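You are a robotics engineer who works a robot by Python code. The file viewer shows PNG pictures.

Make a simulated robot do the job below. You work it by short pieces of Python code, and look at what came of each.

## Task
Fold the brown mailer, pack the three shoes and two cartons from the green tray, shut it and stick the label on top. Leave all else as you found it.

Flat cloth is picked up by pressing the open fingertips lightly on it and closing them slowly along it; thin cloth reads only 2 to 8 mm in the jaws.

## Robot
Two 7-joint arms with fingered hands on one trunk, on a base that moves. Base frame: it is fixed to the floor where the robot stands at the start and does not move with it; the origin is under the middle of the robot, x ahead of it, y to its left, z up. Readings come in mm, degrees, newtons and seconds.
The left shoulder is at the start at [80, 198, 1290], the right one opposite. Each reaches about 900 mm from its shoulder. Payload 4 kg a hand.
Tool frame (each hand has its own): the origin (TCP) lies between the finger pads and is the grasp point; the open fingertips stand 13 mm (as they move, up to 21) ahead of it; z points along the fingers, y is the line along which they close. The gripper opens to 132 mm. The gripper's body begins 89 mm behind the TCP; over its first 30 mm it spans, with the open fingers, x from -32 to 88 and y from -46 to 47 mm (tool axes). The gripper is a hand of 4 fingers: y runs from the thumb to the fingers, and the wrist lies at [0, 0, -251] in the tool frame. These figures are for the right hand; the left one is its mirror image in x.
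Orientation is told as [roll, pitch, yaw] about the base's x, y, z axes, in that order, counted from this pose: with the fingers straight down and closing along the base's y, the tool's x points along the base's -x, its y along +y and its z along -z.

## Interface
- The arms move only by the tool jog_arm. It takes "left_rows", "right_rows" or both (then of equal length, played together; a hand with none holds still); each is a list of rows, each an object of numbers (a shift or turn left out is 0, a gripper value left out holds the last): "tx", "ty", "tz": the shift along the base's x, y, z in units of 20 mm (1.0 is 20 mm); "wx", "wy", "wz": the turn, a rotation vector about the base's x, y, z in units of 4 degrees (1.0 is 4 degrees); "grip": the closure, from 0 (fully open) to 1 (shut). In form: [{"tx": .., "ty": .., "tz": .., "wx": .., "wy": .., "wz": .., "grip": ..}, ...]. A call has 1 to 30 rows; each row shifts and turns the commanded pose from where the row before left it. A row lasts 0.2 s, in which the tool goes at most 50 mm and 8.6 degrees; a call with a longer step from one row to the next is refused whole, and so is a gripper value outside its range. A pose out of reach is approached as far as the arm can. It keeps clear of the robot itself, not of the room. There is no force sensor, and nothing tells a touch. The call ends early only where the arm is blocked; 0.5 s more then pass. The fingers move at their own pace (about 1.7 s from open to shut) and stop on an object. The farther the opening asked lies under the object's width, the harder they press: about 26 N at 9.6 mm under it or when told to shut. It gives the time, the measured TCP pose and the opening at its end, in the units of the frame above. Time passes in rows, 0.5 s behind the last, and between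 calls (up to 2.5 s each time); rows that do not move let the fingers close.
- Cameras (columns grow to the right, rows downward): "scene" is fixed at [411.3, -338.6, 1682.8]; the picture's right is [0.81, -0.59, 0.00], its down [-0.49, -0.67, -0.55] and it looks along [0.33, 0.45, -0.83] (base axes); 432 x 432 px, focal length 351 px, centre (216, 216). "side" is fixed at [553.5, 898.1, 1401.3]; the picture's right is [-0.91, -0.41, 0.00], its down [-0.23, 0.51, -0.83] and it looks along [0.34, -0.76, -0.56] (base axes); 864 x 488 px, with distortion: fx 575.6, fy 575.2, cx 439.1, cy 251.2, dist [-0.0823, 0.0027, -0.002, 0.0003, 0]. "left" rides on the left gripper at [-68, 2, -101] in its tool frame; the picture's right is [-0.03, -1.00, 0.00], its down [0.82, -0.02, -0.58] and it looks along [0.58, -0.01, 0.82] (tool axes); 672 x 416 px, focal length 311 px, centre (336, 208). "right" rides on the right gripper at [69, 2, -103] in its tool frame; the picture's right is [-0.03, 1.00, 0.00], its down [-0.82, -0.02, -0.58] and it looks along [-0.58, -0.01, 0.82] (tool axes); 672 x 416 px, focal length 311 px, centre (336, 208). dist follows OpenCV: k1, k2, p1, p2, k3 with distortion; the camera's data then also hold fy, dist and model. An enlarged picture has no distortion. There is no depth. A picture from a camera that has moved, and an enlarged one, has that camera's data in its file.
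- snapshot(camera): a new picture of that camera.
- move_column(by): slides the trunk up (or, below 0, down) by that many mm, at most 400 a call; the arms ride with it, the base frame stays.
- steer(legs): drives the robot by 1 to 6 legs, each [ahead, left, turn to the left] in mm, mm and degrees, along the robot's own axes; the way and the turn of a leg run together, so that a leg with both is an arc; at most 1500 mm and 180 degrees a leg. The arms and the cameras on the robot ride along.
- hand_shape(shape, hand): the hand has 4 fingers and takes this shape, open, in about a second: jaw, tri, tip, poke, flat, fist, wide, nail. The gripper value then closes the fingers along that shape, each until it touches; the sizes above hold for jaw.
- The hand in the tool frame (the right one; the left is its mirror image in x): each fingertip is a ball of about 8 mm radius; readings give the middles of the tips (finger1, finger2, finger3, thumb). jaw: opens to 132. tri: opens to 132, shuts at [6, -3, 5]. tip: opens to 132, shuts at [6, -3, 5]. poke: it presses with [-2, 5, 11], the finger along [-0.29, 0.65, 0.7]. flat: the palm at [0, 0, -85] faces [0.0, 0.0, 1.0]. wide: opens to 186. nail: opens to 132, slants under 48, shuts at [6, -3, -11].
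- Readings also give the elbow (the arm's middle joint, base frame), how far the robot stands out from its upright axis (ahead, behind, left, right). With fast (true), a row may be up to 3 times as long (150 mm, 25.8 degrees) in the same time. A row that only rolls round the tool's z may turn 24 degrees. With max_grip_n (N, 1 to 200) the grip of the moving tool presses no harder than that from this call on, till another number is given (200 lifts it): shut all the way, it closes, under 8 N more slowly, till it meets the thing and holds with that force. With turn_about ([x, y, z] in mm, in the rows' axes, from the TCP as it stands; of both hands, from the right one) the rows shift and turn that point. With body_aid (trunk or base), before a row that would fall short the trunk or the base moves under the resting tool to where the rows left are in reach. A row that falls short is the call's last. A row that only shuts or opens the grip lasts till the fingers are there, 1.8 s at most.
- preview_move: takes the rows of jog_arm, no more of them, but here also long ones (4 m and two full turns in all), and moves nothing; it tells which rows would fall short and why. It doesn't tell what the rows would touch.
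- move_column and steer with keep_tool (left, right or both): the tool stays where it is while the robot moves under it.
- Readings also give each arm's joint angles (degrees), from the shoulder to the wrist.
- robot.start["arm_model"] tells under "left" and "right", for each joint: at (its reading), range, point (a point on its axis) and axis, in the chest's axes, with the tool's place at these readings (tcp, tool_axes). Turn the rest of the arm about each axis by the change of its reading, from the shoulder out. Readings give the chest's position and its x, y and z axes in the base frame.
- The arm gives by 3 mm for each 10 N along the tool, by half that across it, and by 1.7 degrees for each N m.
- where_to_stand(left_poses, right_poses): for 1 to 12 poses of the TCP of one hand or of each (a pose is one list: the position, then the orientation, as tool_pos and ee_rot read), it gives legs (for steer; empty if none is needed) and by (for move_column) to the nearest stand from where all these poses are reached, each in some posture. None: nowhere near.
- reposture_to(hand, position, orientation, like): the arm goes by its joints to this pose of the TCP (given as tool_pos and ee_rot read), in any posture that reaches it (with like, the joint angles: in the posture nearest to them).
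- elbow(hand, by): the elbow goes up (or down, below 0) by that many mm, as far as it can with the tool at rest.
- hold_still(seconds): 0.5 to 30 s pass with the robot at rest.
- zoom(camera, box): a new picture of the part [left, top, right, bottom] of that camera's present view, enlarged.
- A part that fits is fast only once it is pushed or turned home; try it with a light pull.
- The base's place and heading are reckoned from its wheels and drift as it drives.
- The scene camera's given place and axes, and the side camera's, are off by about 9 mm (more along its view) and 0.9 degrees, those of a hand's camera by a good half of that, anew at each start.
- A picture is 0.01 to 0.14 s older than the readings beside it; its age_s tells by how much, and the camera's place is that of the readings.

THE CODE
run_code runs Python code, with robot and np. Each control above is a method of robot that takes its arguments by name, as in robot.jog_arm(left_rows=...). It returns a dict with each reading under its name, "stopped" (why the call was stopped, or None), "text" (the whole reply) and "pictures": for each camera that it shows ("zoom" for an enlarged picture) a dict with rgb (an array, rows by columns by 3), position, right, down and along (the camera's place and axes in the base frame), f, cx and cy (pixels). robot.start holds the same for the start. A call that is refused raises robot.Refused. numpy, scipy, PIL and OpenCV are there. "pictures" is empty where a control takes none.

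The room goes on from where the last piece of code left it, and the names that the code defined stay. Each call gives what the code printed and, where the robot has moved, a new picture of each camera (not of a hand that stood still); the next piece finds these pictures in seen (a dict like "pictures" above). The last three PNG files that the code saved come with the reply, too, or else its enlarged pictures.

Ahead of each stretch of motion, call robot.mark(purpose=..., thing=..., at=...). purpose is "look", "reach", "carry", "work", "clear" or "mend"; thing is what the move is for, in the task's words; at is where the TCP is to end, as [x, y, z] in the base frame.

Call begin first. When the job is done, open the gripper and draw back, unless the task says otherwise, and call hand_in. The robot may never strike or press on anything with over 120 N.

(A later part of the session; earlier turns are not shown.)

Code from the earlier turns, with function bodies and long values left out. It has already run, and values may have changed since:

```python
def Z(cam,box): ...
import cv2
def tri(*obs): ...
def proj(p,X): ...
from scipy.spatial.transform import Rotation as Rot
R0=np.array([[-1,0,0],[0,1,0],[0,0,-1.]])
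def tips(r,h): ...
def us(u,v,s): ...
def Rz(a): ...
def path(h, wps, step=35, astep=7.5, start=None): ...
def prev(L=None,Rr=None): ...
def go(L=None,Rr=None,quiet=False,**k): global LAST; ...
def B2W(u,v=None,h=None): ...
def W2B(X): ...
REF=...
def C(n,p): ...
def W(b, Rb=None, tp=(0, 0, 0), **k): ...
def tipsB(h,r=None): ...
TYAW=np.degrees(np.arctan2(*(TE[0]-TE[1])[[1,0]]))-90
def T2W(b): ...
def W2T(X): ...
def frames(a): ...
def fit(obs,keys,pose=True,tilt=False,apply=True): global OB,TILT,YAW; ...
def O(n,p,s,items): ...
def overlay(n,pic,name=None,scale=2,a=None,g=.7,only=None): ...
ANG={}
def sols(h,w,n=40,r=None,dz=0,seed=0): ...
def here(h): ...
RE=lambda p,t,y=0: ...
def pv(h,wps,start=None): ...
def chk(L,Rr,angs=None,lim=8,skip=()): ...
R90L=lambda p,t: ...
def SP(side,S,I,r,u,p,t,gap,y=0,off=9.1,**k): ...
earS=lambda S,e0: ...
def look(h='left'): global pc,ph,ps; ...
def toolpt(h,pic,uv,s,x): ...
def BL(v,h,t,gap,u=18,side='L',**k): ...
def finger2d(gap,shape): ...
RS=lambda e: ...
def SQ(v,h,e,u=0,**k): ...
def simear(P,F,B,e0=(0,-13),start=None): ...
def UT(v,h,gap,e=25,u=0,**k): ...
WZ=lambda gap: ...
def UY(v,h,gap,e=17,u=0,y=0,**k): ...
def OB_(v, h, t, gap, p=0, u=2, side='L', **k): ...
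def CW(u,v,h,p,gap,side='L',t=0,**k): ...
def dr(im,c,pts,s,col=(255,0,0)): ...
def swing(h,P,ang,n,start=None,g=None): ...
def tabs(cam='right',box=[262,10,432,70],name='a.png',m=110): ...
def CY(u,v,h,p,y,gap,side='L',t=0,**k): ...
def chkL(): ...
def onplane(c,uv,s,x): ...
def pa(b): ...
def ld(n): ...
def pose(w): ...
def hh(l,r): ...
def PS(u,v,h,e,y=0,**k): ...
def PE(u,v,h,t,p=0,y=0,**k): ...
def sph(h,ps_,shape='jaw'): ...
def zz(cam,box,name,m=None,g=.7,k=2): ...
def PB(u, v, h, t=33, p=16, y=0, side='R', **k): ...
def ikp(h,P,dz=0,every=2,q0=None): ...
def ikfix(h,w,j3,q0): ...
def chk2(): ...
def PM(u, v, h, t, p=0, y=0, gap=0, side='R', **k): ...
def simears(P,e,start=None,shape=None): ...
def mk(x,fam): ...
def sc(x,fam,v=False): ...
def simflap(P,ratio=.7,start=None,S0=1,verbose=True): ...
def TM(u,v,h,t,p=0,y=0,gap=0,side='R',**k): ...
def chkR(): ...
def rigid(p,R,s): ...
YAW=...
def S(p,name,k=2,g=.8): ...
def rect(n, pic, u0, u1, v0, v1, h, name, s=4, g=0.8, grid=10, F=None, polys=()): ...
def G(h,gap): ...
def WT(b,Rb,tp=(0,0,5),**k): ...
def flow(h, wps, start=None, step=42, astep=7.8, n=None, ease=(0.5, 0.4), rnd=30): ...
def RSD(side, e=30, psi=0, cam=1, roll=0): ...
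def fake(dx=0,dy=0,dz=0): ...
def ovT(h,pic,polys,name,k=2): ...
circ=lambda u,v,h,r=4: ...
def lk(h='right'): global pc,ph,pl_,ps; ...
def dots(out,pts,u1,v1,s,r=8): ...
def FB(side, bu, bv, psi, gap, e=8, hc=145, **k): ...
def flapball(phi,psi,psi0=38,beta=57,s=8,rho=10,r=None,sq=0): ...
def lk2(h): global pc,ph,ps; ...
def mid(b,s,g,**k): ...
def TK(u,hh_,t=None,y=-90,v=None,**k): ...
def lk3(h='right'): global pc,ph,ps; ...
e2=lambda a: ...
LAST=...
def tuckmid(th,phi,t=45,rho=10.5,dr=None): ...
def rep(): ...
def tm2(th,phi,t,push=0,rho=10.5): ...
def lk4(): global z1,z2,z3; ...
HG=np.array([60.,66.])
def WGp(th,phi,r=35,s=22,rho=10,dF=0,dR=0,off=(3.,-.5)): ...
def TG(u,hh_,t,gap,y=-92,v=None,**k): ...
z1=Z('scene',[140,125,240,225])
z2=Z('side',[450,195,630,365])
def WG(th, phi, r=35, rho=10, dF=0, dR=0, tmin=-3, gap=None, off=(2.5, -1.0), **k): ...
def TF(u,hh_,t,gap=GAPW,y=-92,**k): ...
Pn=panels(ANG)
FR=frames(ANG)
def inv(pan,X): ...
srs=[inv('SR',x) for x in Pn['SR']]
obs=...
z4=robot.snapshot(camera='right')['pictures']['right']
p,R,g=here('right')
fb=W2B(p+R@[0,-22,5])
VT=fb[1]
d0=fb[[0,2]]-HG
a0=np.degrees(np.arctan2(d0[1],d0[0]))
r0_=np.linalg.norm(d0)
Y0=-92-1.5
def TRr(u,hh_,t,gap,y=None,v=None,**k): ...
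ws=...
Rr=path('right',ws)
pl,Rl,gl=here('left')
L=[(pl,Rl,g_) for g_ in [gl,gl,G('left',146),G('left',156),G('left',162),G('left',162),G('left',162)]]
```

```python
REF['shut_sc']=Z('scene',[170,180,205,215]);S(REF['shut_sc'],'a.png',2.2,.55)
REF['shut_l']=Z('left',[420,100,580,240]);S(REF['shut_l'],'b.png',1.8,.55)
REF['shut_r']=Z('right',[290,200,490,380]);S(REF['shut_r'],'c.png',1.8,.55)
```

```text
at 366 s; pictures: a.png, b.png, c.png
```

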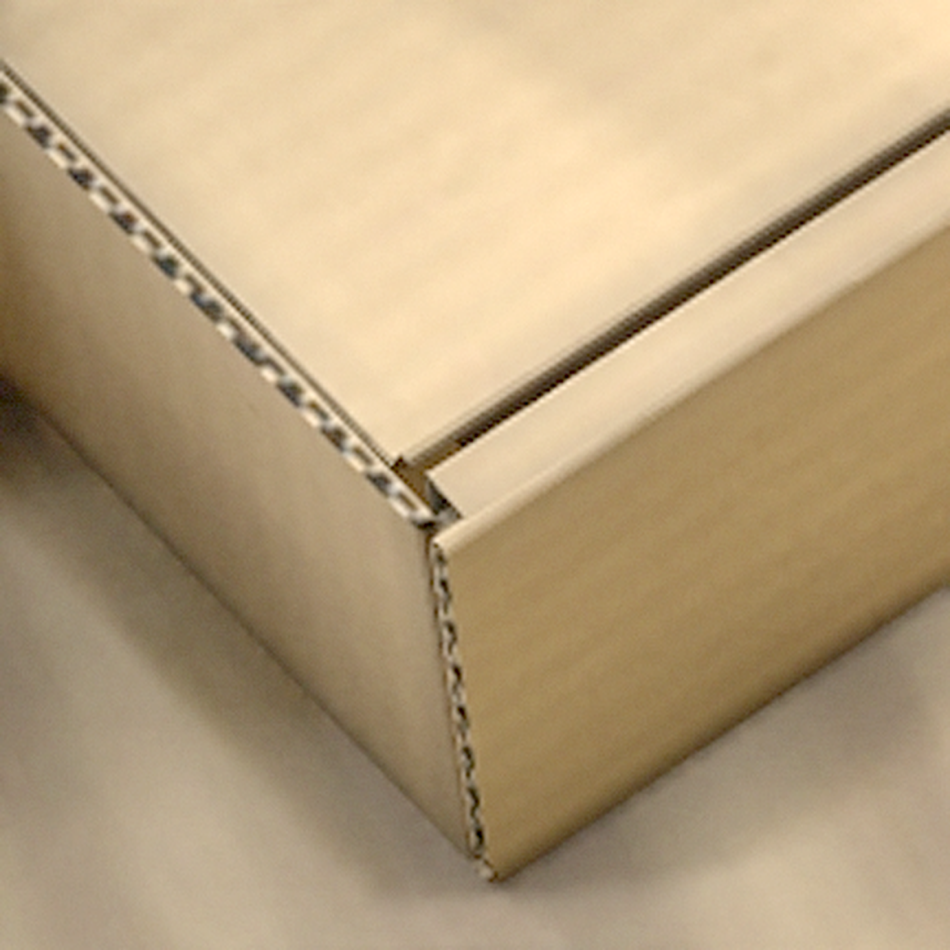

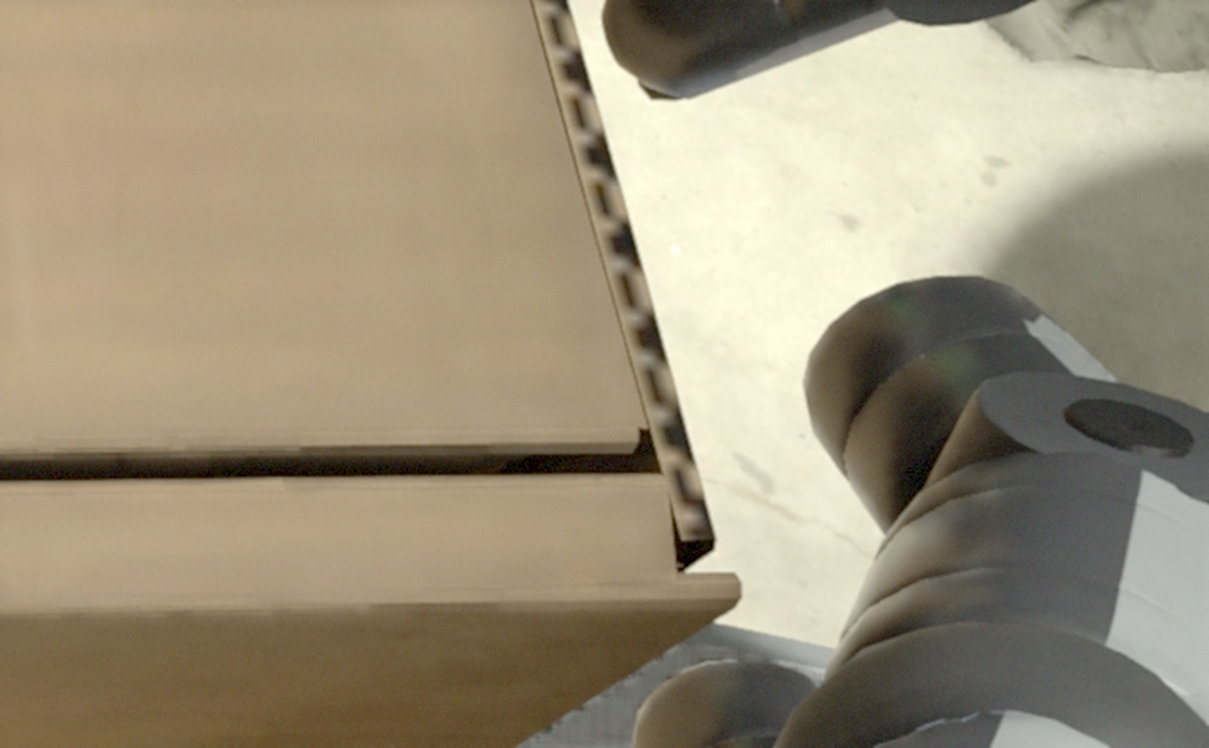

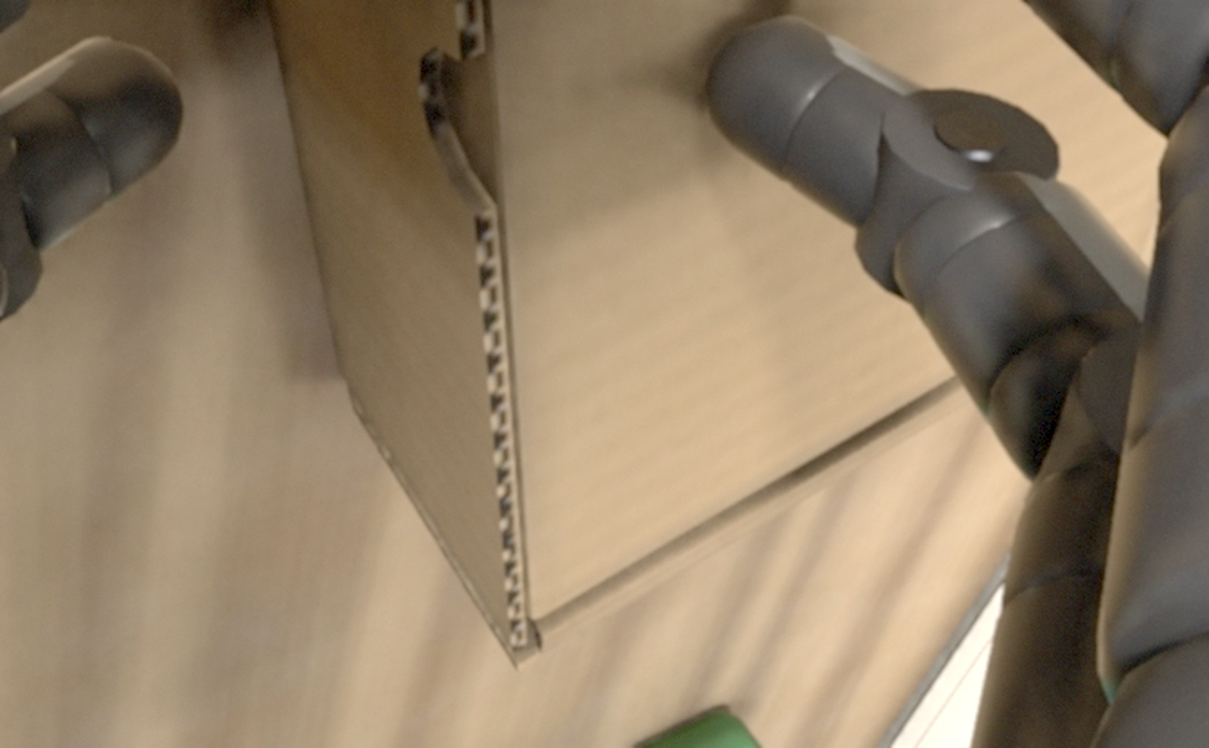

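```python
la=Z('scene',[235,340,335,432]);S(la,'a.png',2.4,.9)
lb=Z('side',[625,125,725,205]);S(lb,'b.png',1.8,.9)
print(la['rgb'].shape,lb['rgb'].shape)
```

```text
(432, 432, 3) (486, 864, 3)
at 366 s; pictures: a.png, b.png
```

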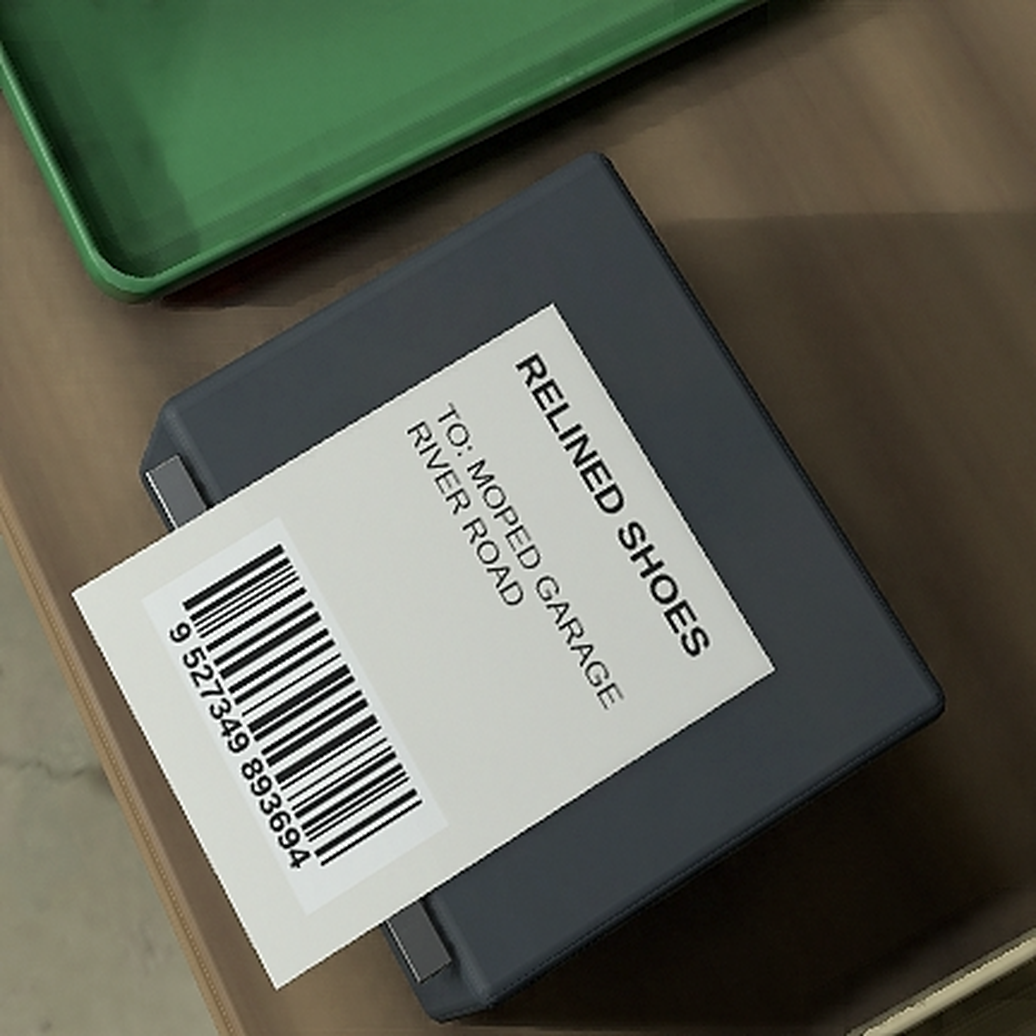

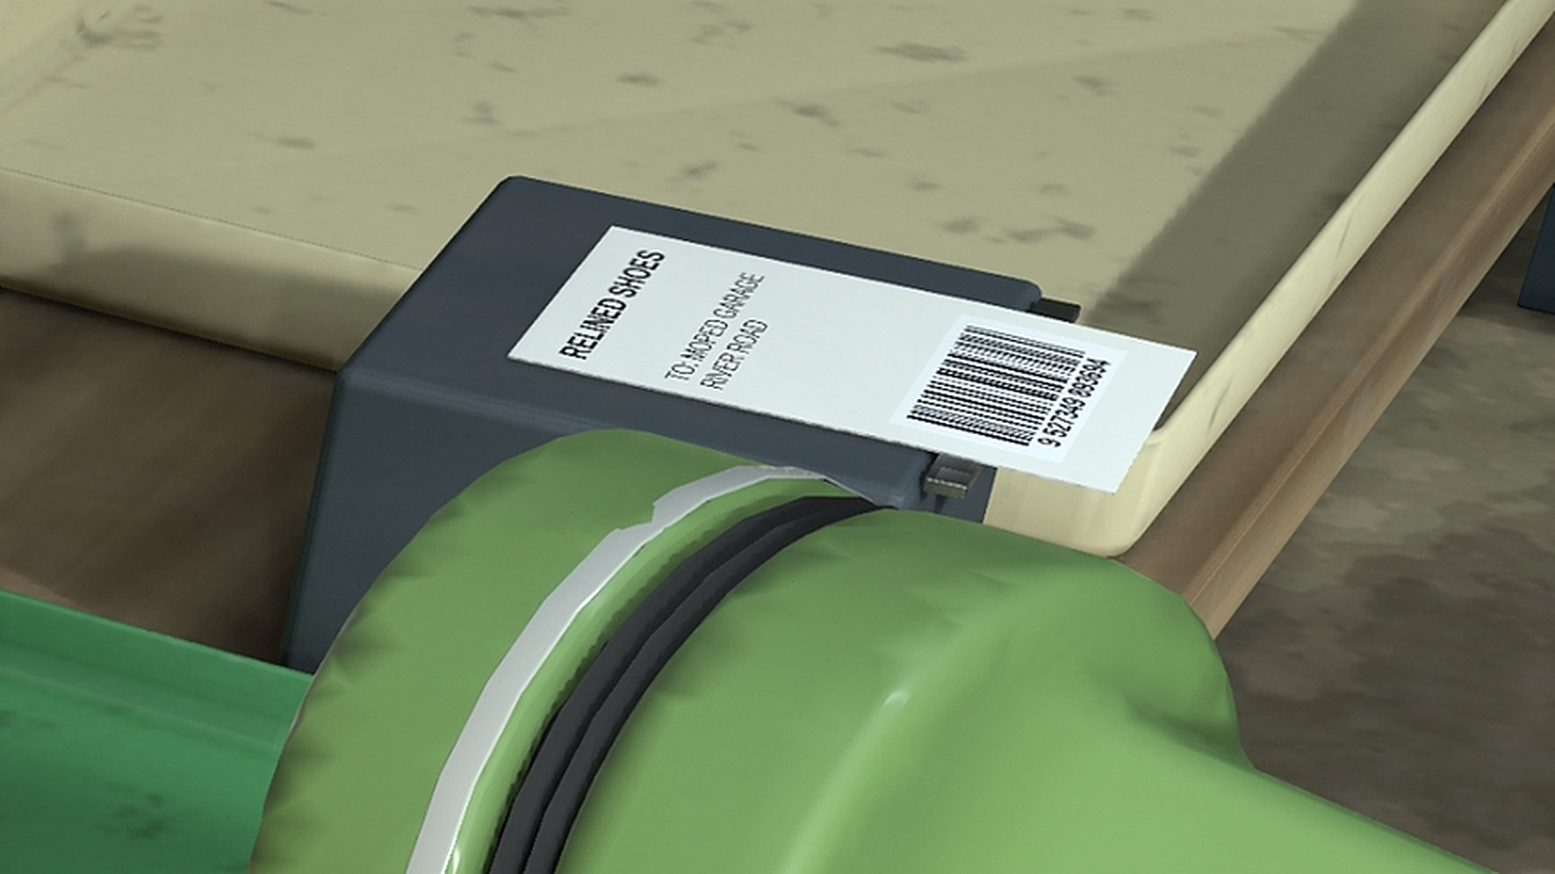

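```python
A_=C('scene',la);B_=C('side',lb)
pts={'nearL':((73,593),(1115,492)),'nearR':((277,989),(1195,351)),'farL':((553,304),(509,357)),'farR':((774,668),(612,226)),'barL_out':((147,471),(968,484)),'barL_in':((177,457),(928,478)),'barR_out':((420,980),(1079,305)),'dispFarL':((598,160),(345,378)),'dispFarR':((938,708),(515,180))}
LP={}
for k,(a,b) in pts.items():
    X,e=tri((A_,*us(*a,2.4)),(B_,*us(*b,1.8)));LP[k]=W2T(X);print(k,LP[k].round(1),np.round(e,1))
print(np.linalg.norm(LP['nearL']-LP['nearR']),np.linalg.norm(LP['farL']-LP['farR']),np.linalg.norm(LP['nearL']-LP['farL']),np.linalg.norm(LP['nearR']-LP['farR']))
ax=(LP['farL']+LP['farR']-LP['nearL']-LP['nearR'])/2;print(ax,np.degrees(np.arctan2(ax[1],ax[0])))
print(TYAW,YAW,W2T(B2W((0,0,0))))
sh=Z('scene',[355,270,410,350]);S(sh,'a.png',2.2,.9)
```

```text
nearL [   0.6 -612.7   74.8] [0.1 0.1]
nearR [   5.6 -687.9   74.7] [0.1 0.1]
farL [ 113.6 -605.3   74.8] [0.1 0.1]
farR [ 118.5 -680.3   75.1] [0. 0.]
barL_out [  23.8 -599.1   75.1] [0.1 0.1]
barL_in [  30.8 -599.2   74.3] [0.1 0.1]
barR_out [  30.4 -697.5   74.6] [0. 0.]
dispFarL [ 137.8 -584.2   71.3] [0.2 0.2]
dispFarR [ 144.5 -699.1   72.3] [0.3 0.3]
75.34866407510319 75.18974845438721 113.2192525999747 113.15065969955751
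[112.9   7.5   0.2] 3.8075855278462
-12.69091902801759 1.9781723425583282 [110.7   7.2  -0. ]
at 366 s; pictures: a.png
```

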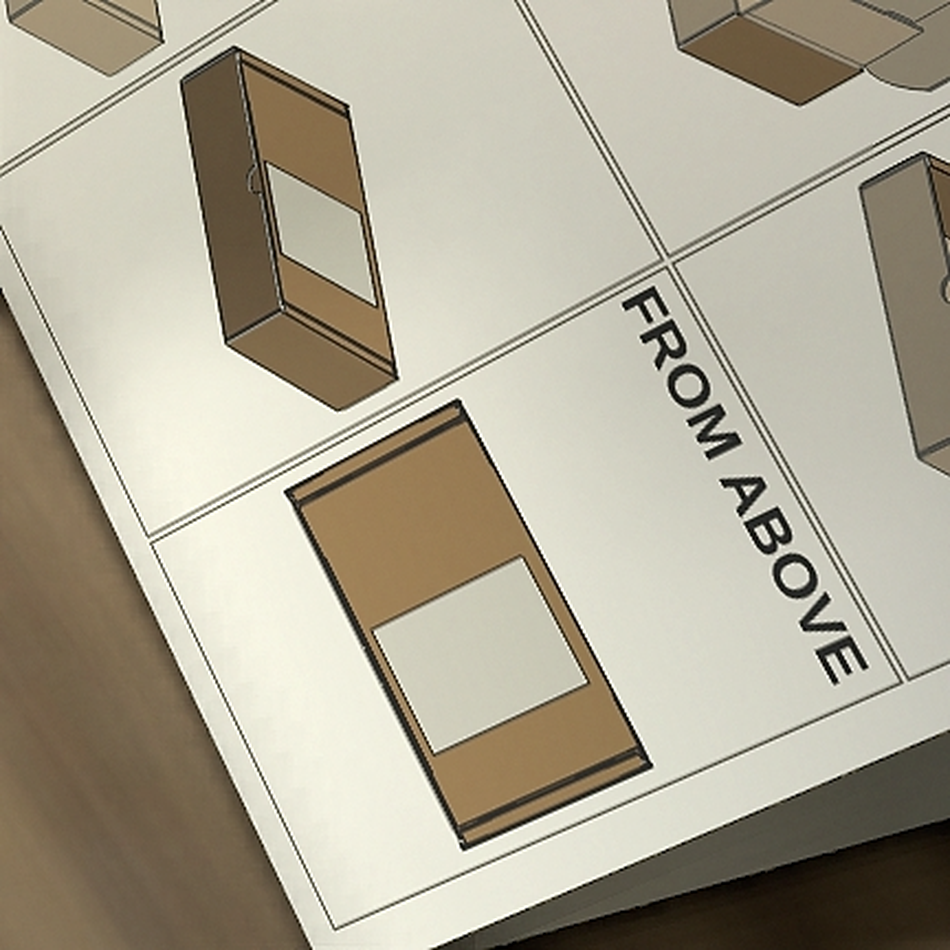

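```python
H=cv2.getPerspectiveTransform(np.float32([(286,492),(459,400),(652,766),(464,849)]),np.float32([(-67.5,108),(67.5,108),(67.5,-108),(-67.5,-108)]))
print(cv2.perspectiveTransform(np.float32([[(372,630),(523,556),(588,683),(435,755)]]),H))
w=TRr(-44.5,70,27,56,n=1)
robot.mark(purpose='work',thing='lid of the brown mailer',at=w['p'].round().tolist())
go(None,path('right',[w]));print(tipsB('right')[:2])
r=robot.hold_still(seconds=2.0)
w=TRr(-45,88,29,56,n=3)
robot.mark(purpose='clear',thing='lid of the brown mailer',at=w['p'].round().tolist())
go(None,path('right',[w]));print(tipsB('right')[:2])
a=Z('scene',[170,180,205,215]);S(a,'a.png',2.2,.55)
b=Z('left',[420,100,580,240]);S(b,'b.png',1.8,.55)
```

```text
[[[-56.7  18. ]
  [ 56.9  17.7]
  [ 56.  -56.4]
  [-56.5 -57. ]]]
left B [-6.7 92.6 40.6] err [0.6 0.9 0.9] aerr 0.4 gap 161.8 q [17, -13, 67, 32, 94, -111, 30]
right B [-72.6  18.7  58.7] err [ 2.4 -1.1 -0.8] aerr 0.5 gap 55.9 q [-34, -24, 60, 76, 23, -106, 55]
t 367.1 chest z 1285.3
[[-37.6  34.3  70.2]
 [-40.6  -1.5  70.7]]
left B [-6.5 92.5 40.6] err [0.8 0.9 0.9] aerr 0.4 gap 161.8 q [17, -13, 67, 32, 94, -111, 30]
right B [-72.1  18.1  74.2] err [ 3.1 -1.7 -2.3] aerr 0.2 gap 56.1 q [-35, -25, 62, 78, 22, -106, 56]
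t 370.1 chest z 1286.1
[[-36.8  33.6  86.9]
 [-39.9  -1.5  87.3]]
at 370 s; pictures: scene, right, side, a.png, b.png
```

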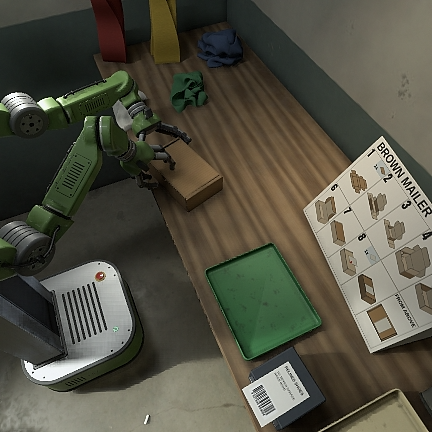

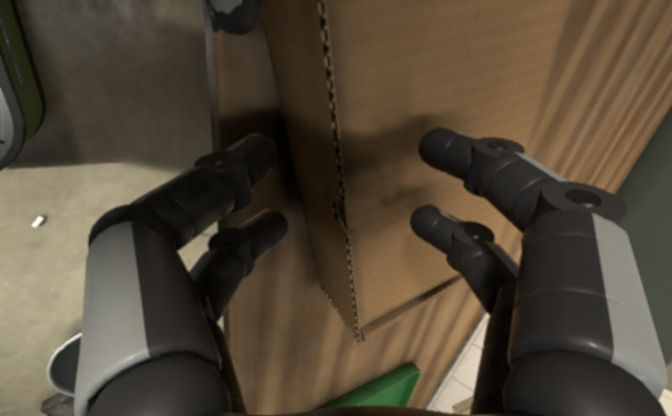

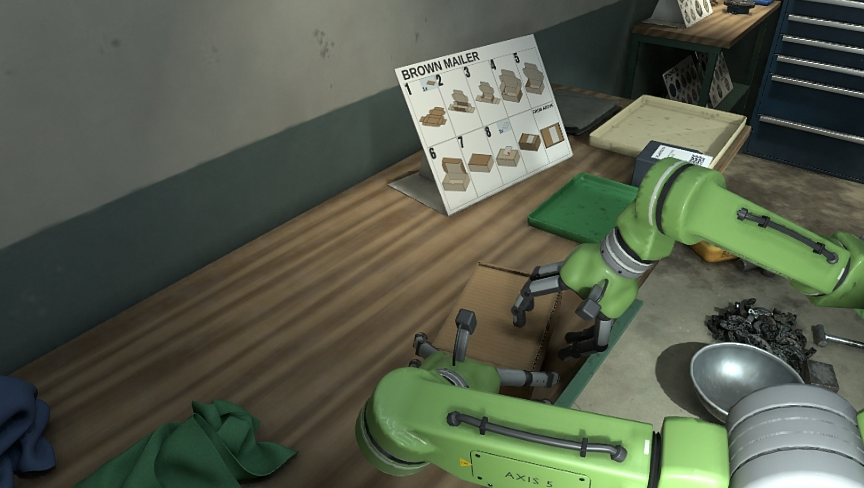

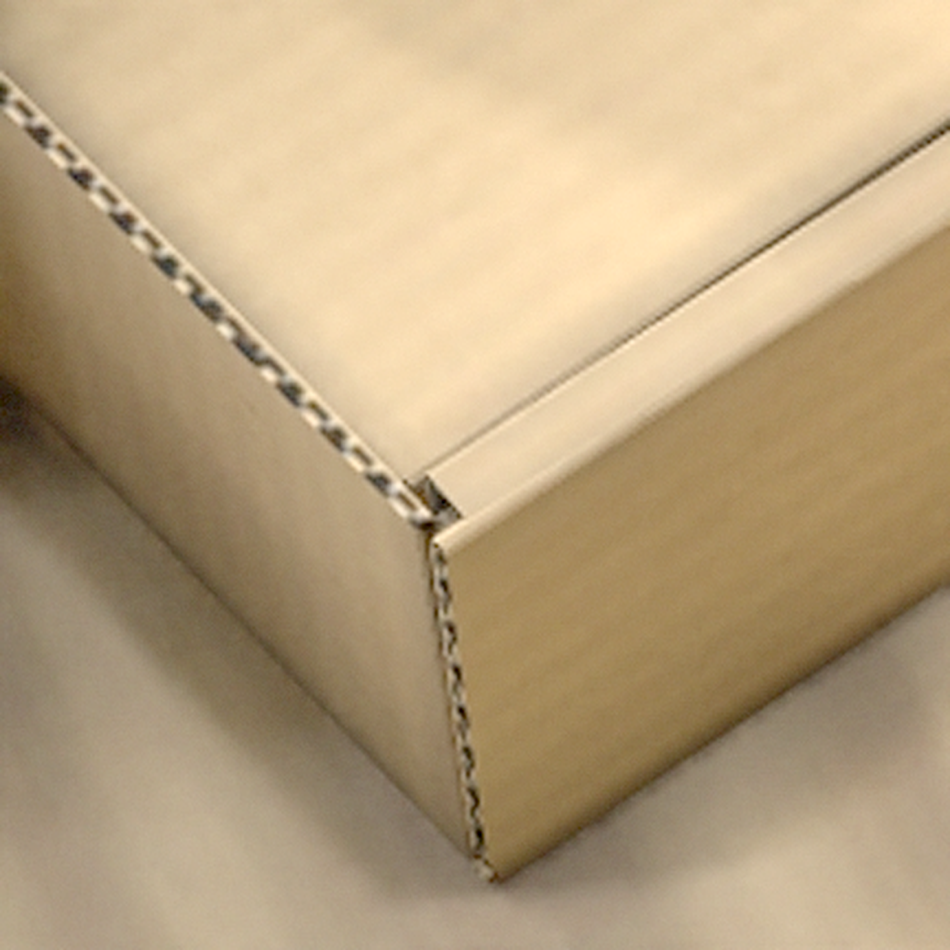

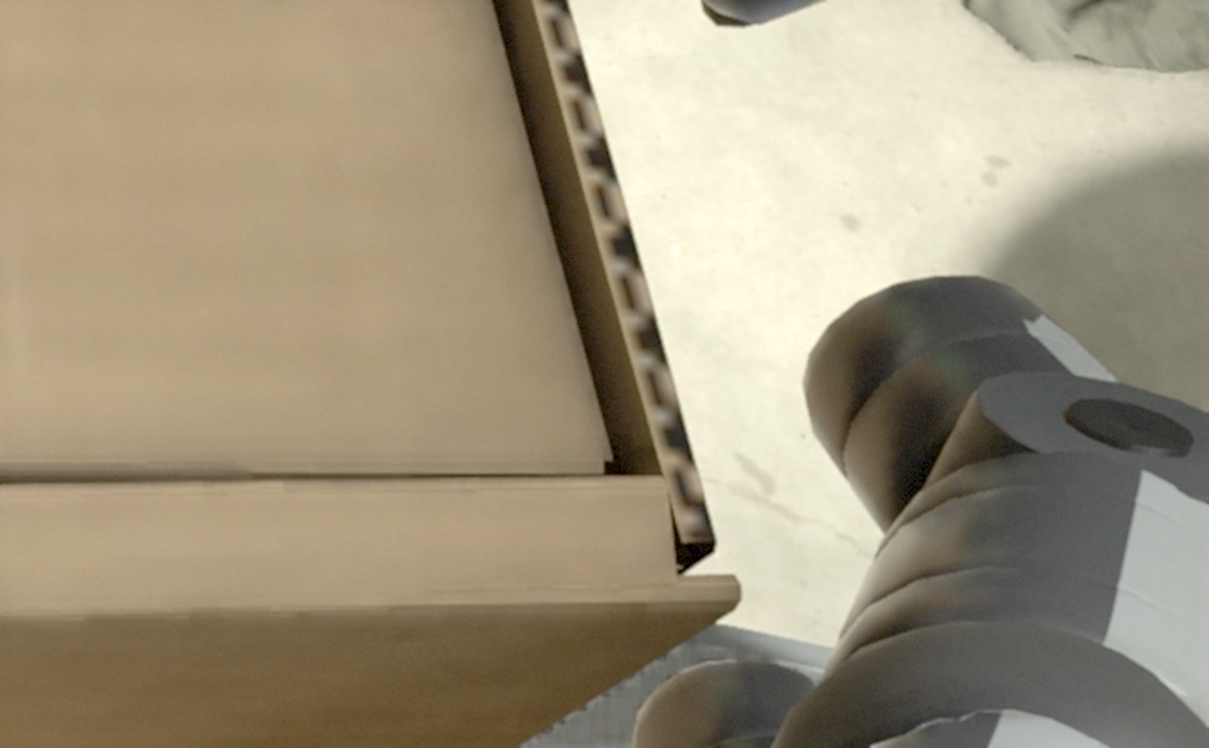

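```python
ANG.update(lid=180-ANG['B']+1.8,T=88)
LC=(LP['nearL']+LP['nearR'])/2;LA=3.8;print(LC)
def LW(d,dh=0,t=90,gap=40,dv=0,**k):
    # tips' middle d mm beyond the label's near edge
    b=LC+Rz(LA)@np.array([d,dv,0])+[0,0,dh]
    return WT(b,RE(0,t,-90+LA),(0,0,5),g=G('right',gap),**k)
p,R,g=here('right');print(W2T(p+R@[0,0,5]))
wr=[WT((5,-30,110),RE(0,36,-82),g=G('right',52),r=40),WT((-10,-330,115),RE(0,55,-92),g=G('right',48),r=120),WT((-50,-590,85),RE(0,84,-88),g=G('right',42),r=50),LW(-45,0,90,40,dv=-3)]
Rr=flow('right',wr);print(len(Rr));prev(None,Rr)
for x in ikp('right',Rr):print(x)
chk(None,Rr,lim=8)
print(sols('right',LW(10)))
```

```text
[   3.1 -650.3   74.8]
[35.4  7.9 72. ]
18
right hand would fall short: row 7, 8, 9, 10, 11, 12, 13, 14, 15, 16, 17, 18 (row 7: the arm would meet the robot's body; short by 19.0 mm and 1.0 degrees; another posture of the arm reaches the last pose; with body_aid the robot looks for a place from which the rows are in reach)
right fingertips at the last pose, as now bent (base frame): [[462.0, -293.0, 929.0], [457.0, -329.0, 929.0], [457.0, -329.0, 857.0], [462.0, -293.0, 857.0]]
(0, [-36, -25, 62, 78, 22, -107, 56])
(2, [-35, -40, 64, 95, 16, -104, 57])
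(4, [-23, -50, 58, 109, 14, -92, 45])
(6, [-4, -56, 51, 117, 20, -78, 24])
(8, [22, -56, 46, 119, 39, -71, -4])
(10, [47, -50, 43, 113, 65, -76, -28])
(12, [65, -38, 40, 101, 86, -86, -42])
(14, [76, -22, 35, 83, 103, -94, -52])
(16, [81, -2, 26, 62, 116, -99, -63])
(18, [82, 17, 16, 43, 123, -103, -72])
[[75, 25, -1, 54, 121, -94, -75], [75, 16, 42, 5, -113, 95, 34]]
at 370 s; pictures: scene, side
```

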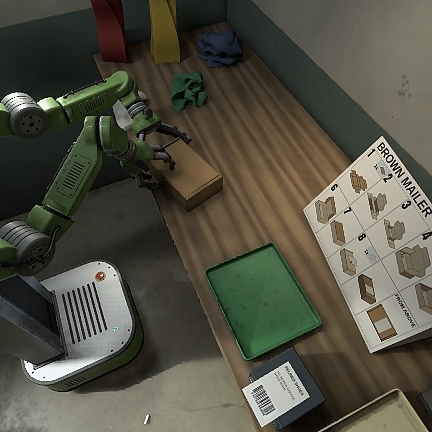

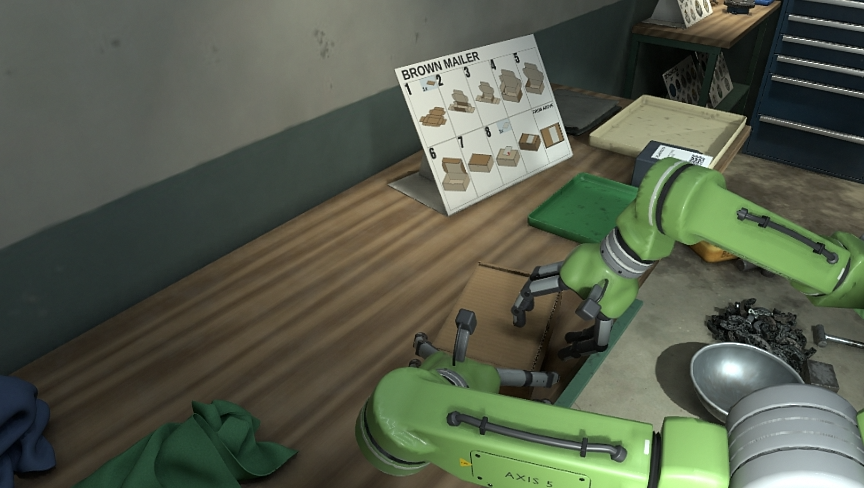

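```python
def PL(u,hh_,t,v=-19.5,gap=0,y=-90,**k): return W((u,v,hh_),RE(0,t,y),(0,0,5),g=G('right',gap),**k)
for t in(55,62,70,76):
    w=PL(-44,64+105*np.cos(np.radians(t)),t);print(t,pv('right',[PL(-70,110,35),w]),ikp('right',path('right',[PL(-70,110,35),w]))[-1])
for um,tm,ym in[(60,35,-100),(100,40,-105),(130,50,-110),(80,30,-90)]:
    wr=[WT((30,-20,125),RE(0,30,-80),g=G('right',52),r=40),WT((um,-330,135),RE(0,tm,ym),g=G('right',48),r=120),WT((-35,-570,100),RE(0,72,-95),g=G('right',42),r=50),LW(-45,0,90,40,dv=-3)]
    Rr=flow('right',wr);print(um,tm,ym,len(Rr));prev(None,Rr);print([x[1] for x in ikp('right',Rr)])
```

```text
55 every row is in reach (5, [-31, -34, 51, 98, 5, -73, 37])
62 every row is in reach (6, [-32, -36, 44, 100, -5, -58, 38])
70 every row is in reach (7, [-33, -35, 37, 100, -20, -42, 43])
76 every row is in reach (8, [-33, -33, 29, 99, -36, -32, 53])
60 35 -100 19
every row is in reach
right fingertips at the last pose, as now bent (base frame): [[462.0, -293.0, 929.0], [457.0, -329.0, 929.0], [457.0, -329.0, 857.0], [462.0, -293.0, 857.0]]
[[-36, -25, 62, 78, 22, -107, 56], [-31, -31, 69, 84, 27, -115, 57], [-20, -37, 69, 92, 29, -114, 51], [-6, -39, 68, 96, 32, -111, 43], [8, -39, 65, 97, 35, -108, 33], [24, -39, 60, 101, 41, -99, 17], [44, -37, 52, 102, 54, -88, -7], [63, -30, 44, 95, 75, -85, -31], [76, -16, 36, 78, 98, -89, -50], [81, 7, 22, 52, 118, -99, -67], [82, 17, 16, 43, 123, -103, -72]]
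100 40 -105 19
every row is in reach
right fingertips at the last pose, as now bent (base frame): [[462.0, -293.0, 929.0], [457.0, -329.0, 929.0], [457.0, -329.0, 857.0], [462.0, -293.0, 857.0]]
[[-36, -25, 62, 78, 22, -107, 56], [-31, -31, 69, 85, 27, -115, 57], [-20, -35, 68, 91, 26, -112, 51], [-7, -36, 65, 93, 27, -107, 44], [6, -34, 62, 95, 28, -101, 35], [21, -35, 57, 98, 33, -90, 19], [41, -36, 50, 100, 48, -80, -6], [61, -30, 43, 95, 73, -80, -31], [75, -16, 36, 79, 97, -89, -50], [81, 7, 22, 53, 118, -99, -67], [82, 17, 16, 43, 123, -103, -72]]
130 50 -110 20
every row is in reach
right fingertips at the last pose, as now bent (base frame): [[462.0, -293.0, 929.0], [457.0, -329.0, 929.0], [457.0, -329.0, 857.0], [462.0, -293.0, 857.0]]
[[-36, -25, 62, 78, 22, -107, 56], [-32, -31, 68, 84, 26, -114, 57], [-22, -34, 66, 91, 22, -108, 51], [-11, -35, 62, 94, 18, -100, 45], [0, -33, 58, 95, 16, -90, 38], [13, -34, 53, 98, 19, -78, 25], [31, -35, 48, 101, 35, -68, 1], [52, -33, 43, 98, 63, -70, -26], [70, -24, 38, 88, 86, -83, -43], [79, -3, 28, 66, 109, -94, -59], [82, 17, 16, 43, 123, -103, -72]]
80 30 -90 19
every row is in reach
right fingertips at the last pose, as now bent (base frame): [[462.0, -293.0, 929.0], [457.0, -329.0, 929.0], [457.0, -329.0, 857.0], [462.0, -293.0, 857.0]]
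[[-36, -25, 62, 78, 22, -107, 56], [-31, -31, 69, 84, 28, -115, 57], [-18, -35, 70, 89, 33, -115, 48], [-3, -35, 69, 90, 39, -116, 38], [11, -33, 68, 89, 44, -115, 28], [26, -33, 63, 93, 49, -107, 13], [44, -33, 55, 96, 58, -95, -8], [62, -29, 46, 92, 76, -88, -31], [76, -16, 37, 77, 97, -90, -50], [81, 7, 23, 52, 118, -99, -67], [82, 16, 17, 42, 123, -103, -72]]
at 370 s; pictures: scene, side
```

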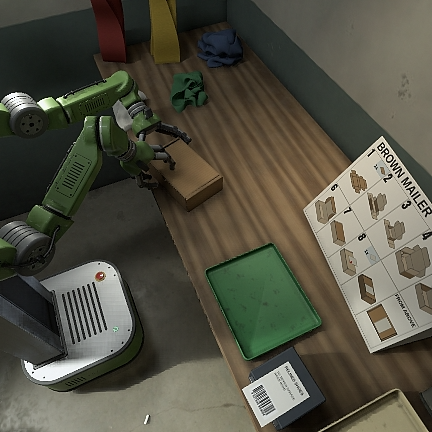

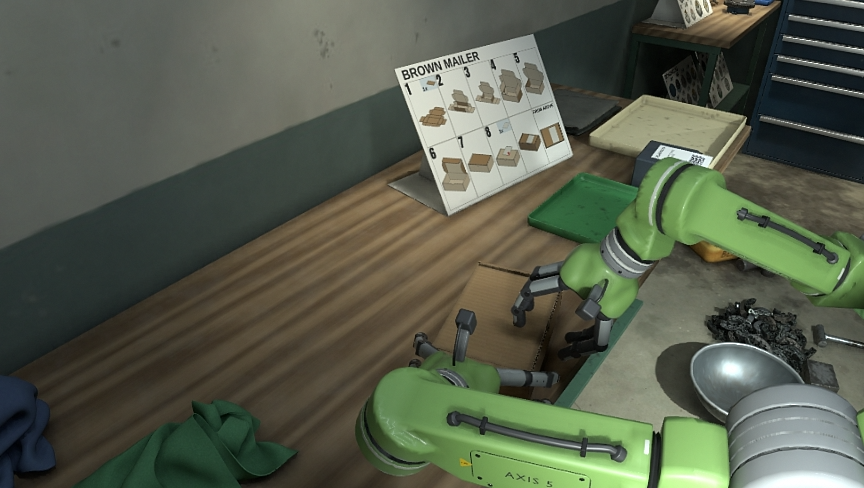

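```python
wr=[WT((30,-20,125),RE(0,30,-80),g=G('right',52),r=40),WT((80,-330,135),RE(0,30,-90),g=G('right',48),r=120),WT((-35,-570,100),RE(0,72,-92),g=G('right',42),r=50),LW(-45,0,90,40,dv=-3)]
Rr=flow('right',wr);chk(None,Rr[:8],lim=10)
robot.mark(purpose='reach',thing='label',at=wr[-1]['p'].round().tolist())
go(None,Rr)
print(W2T(tips(LAST,'right')))
la2=Z('scene',[205,340,305,432]);S(la2,'a.png',2.4,.8)
lb2=Z('side',[640,125,780,225]);S(lb2,'b.png',1.6,.8)
lc2=robot.snapshot(camera='right')['pictures']['right'];S(lc2,'c.png',2,.7)
```

```text
left B [-7.7 90.6 39.1] err [-0.3 -1.1 -0.6] aerr 0.4 gap 161.8 q [17, -13, 67, 32, 94, -111, 30]
right B [-319.3 -608.    73.7] err [ 1.2 -5.6 -1.1] aerr 0.5 gap 39.7 q [81, 18, 18, 38, 124, -103, -74]
t 374.3 chest z 1286.2
[[ -39.5 -644.   101.8]
 [ -38.6 -679.6  100.7]
 [ -37.7 -678.8   46.1]
 [ -40.  -643.1   45.8]]
at 374 s; pictures: scene, right, side, a.png, b.png, c.png
```

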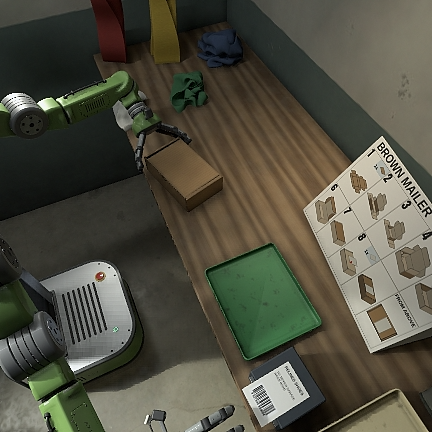

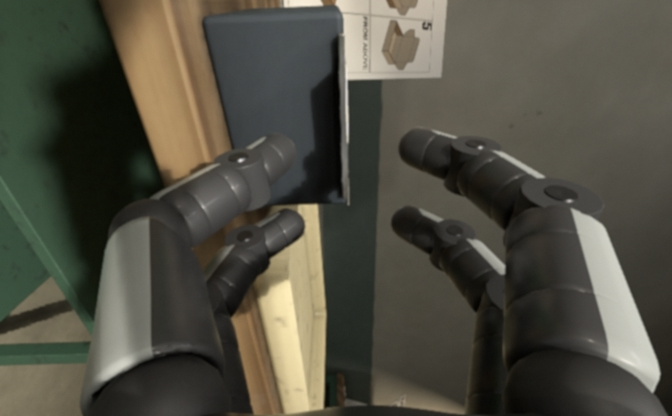

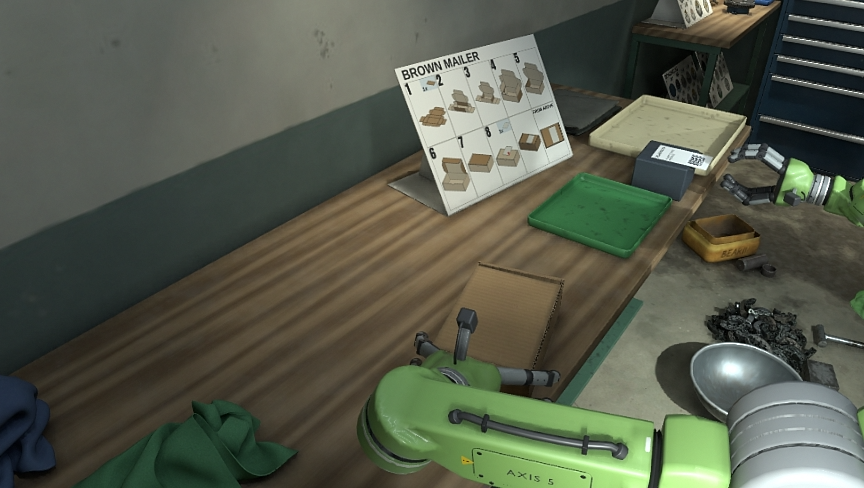

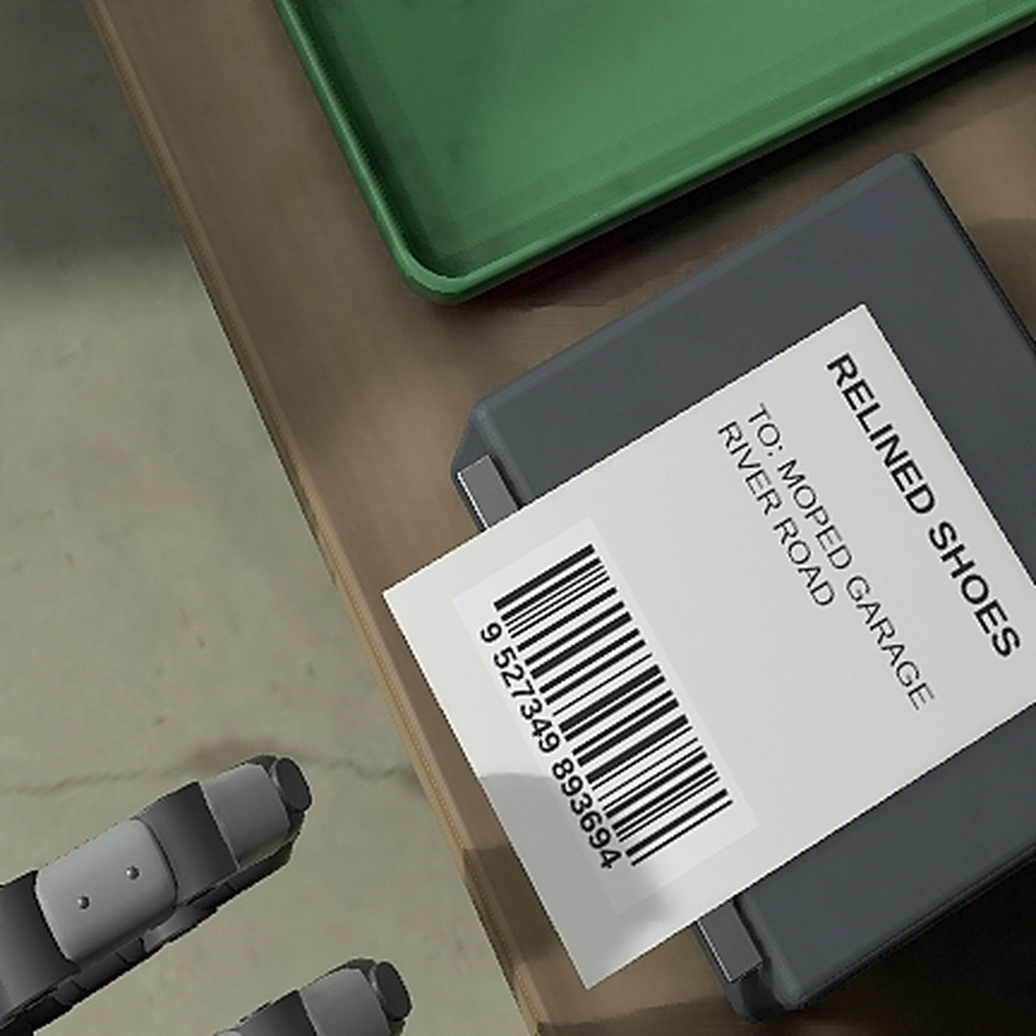

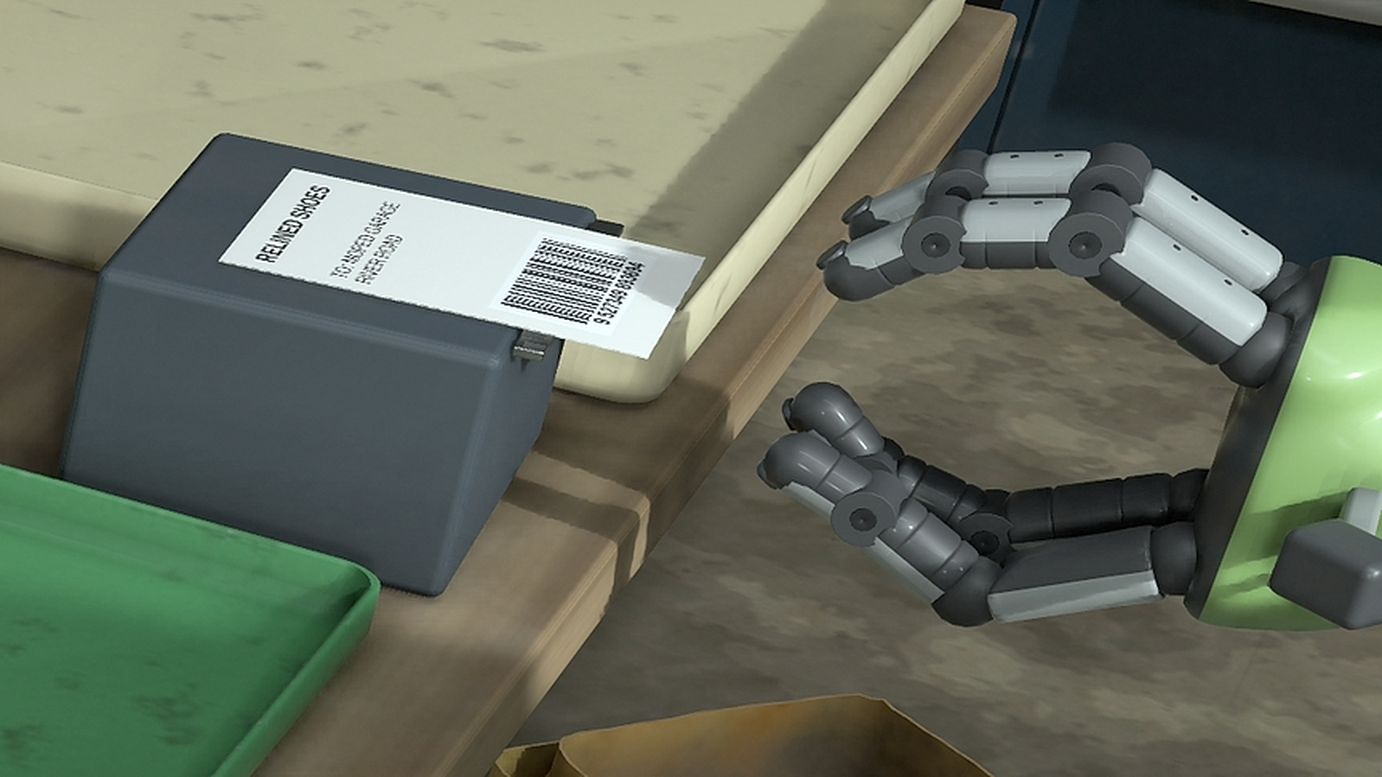

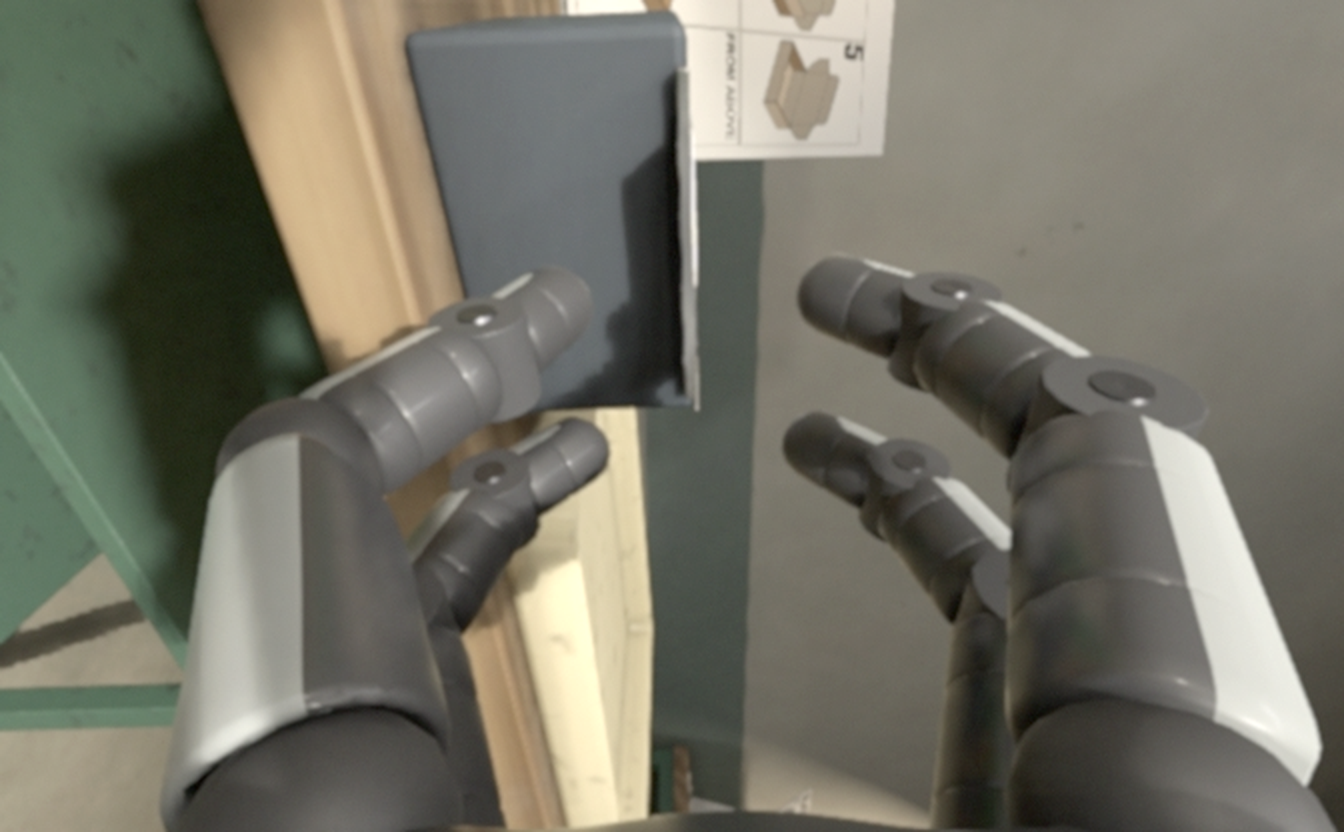

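```python
A_=C('scene',la2);B_=C('side',lb2)
for k,(a,b) in {'nailL':((292,785),(832,255)),'nailR':((393,988),(856,210)),'nearL':((383,593),(649,358)),'nearR':((589,989),(705,257))}.items():
    X,e=tri((A_,*us(*a,2.4)),(B_,*us(*b,1.6)));x=W2T(X);print(k,x.round(1),np.round(e,1),'label frame',(Rz(-LA)@(x-LC)).round(1))
tp_=W2T(tips(LAST,'right'));print([(Rz(-LA)@(x-LC)).round(1).tolist() for x in tp_])
for nm,pic,s in(('scene',la2,2.4),('side',lb2,1.6)):print(nm,((proj(C(nm,pic),tips(LAST,'right'))+.5)*s).round())
q=C('right',lc2);print(((proj(q,np.array([T2W(LP[k]) for k in['nearL','nearR','farL','farR','barL_out','barR_out']]))+.5)*2).round());print(((proj(q,tips(LAST,'right'))+.5)*2).round())
zz_=Z('right',[280,10,420,230]);S(zz_,'c.png',2,.7)
```

```text
nailL [ -32.1 -637.1  103.9] [0.1 0.1] label frame [-34.2  15.5  29.2]
nailR [ -29.6 -673.4  103.2] [0.3 0.3] label frame [-34.1 -20.9  28.4]
nearL [   0.4 -612.6   74.5] [0.2 0.2] label frame [-0.2 37.8 -0.3]
nearR [   5.6 -688.    74.7] [0.1 0.1] label frame [  0.  -37.8  -0.1]
[[-42.1, 9.1, 27.0], [-43.5, -26.5, 26.0], [-42.7, -25.7, -28.6], [-42.6, 10.0, -29.0]]
scene [[ 272.  845.]
 [ 362. 1051.]
 [ 352. 1054.]
 [ 261.  865.]]
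side [[866. 261.]
 [894. 219.]
 [832. 403.]
 [807. 454.]]
[[687. 109.]
 [693. 393.]
 [679.  61.]
 [685. 256.]
 [685.  39.]
 [691. 383.]]
[[836. 301.]
 [815. 451.]
 [572. 454.]
 [547. 308.]]
at 374 s; pictures: c.png
```

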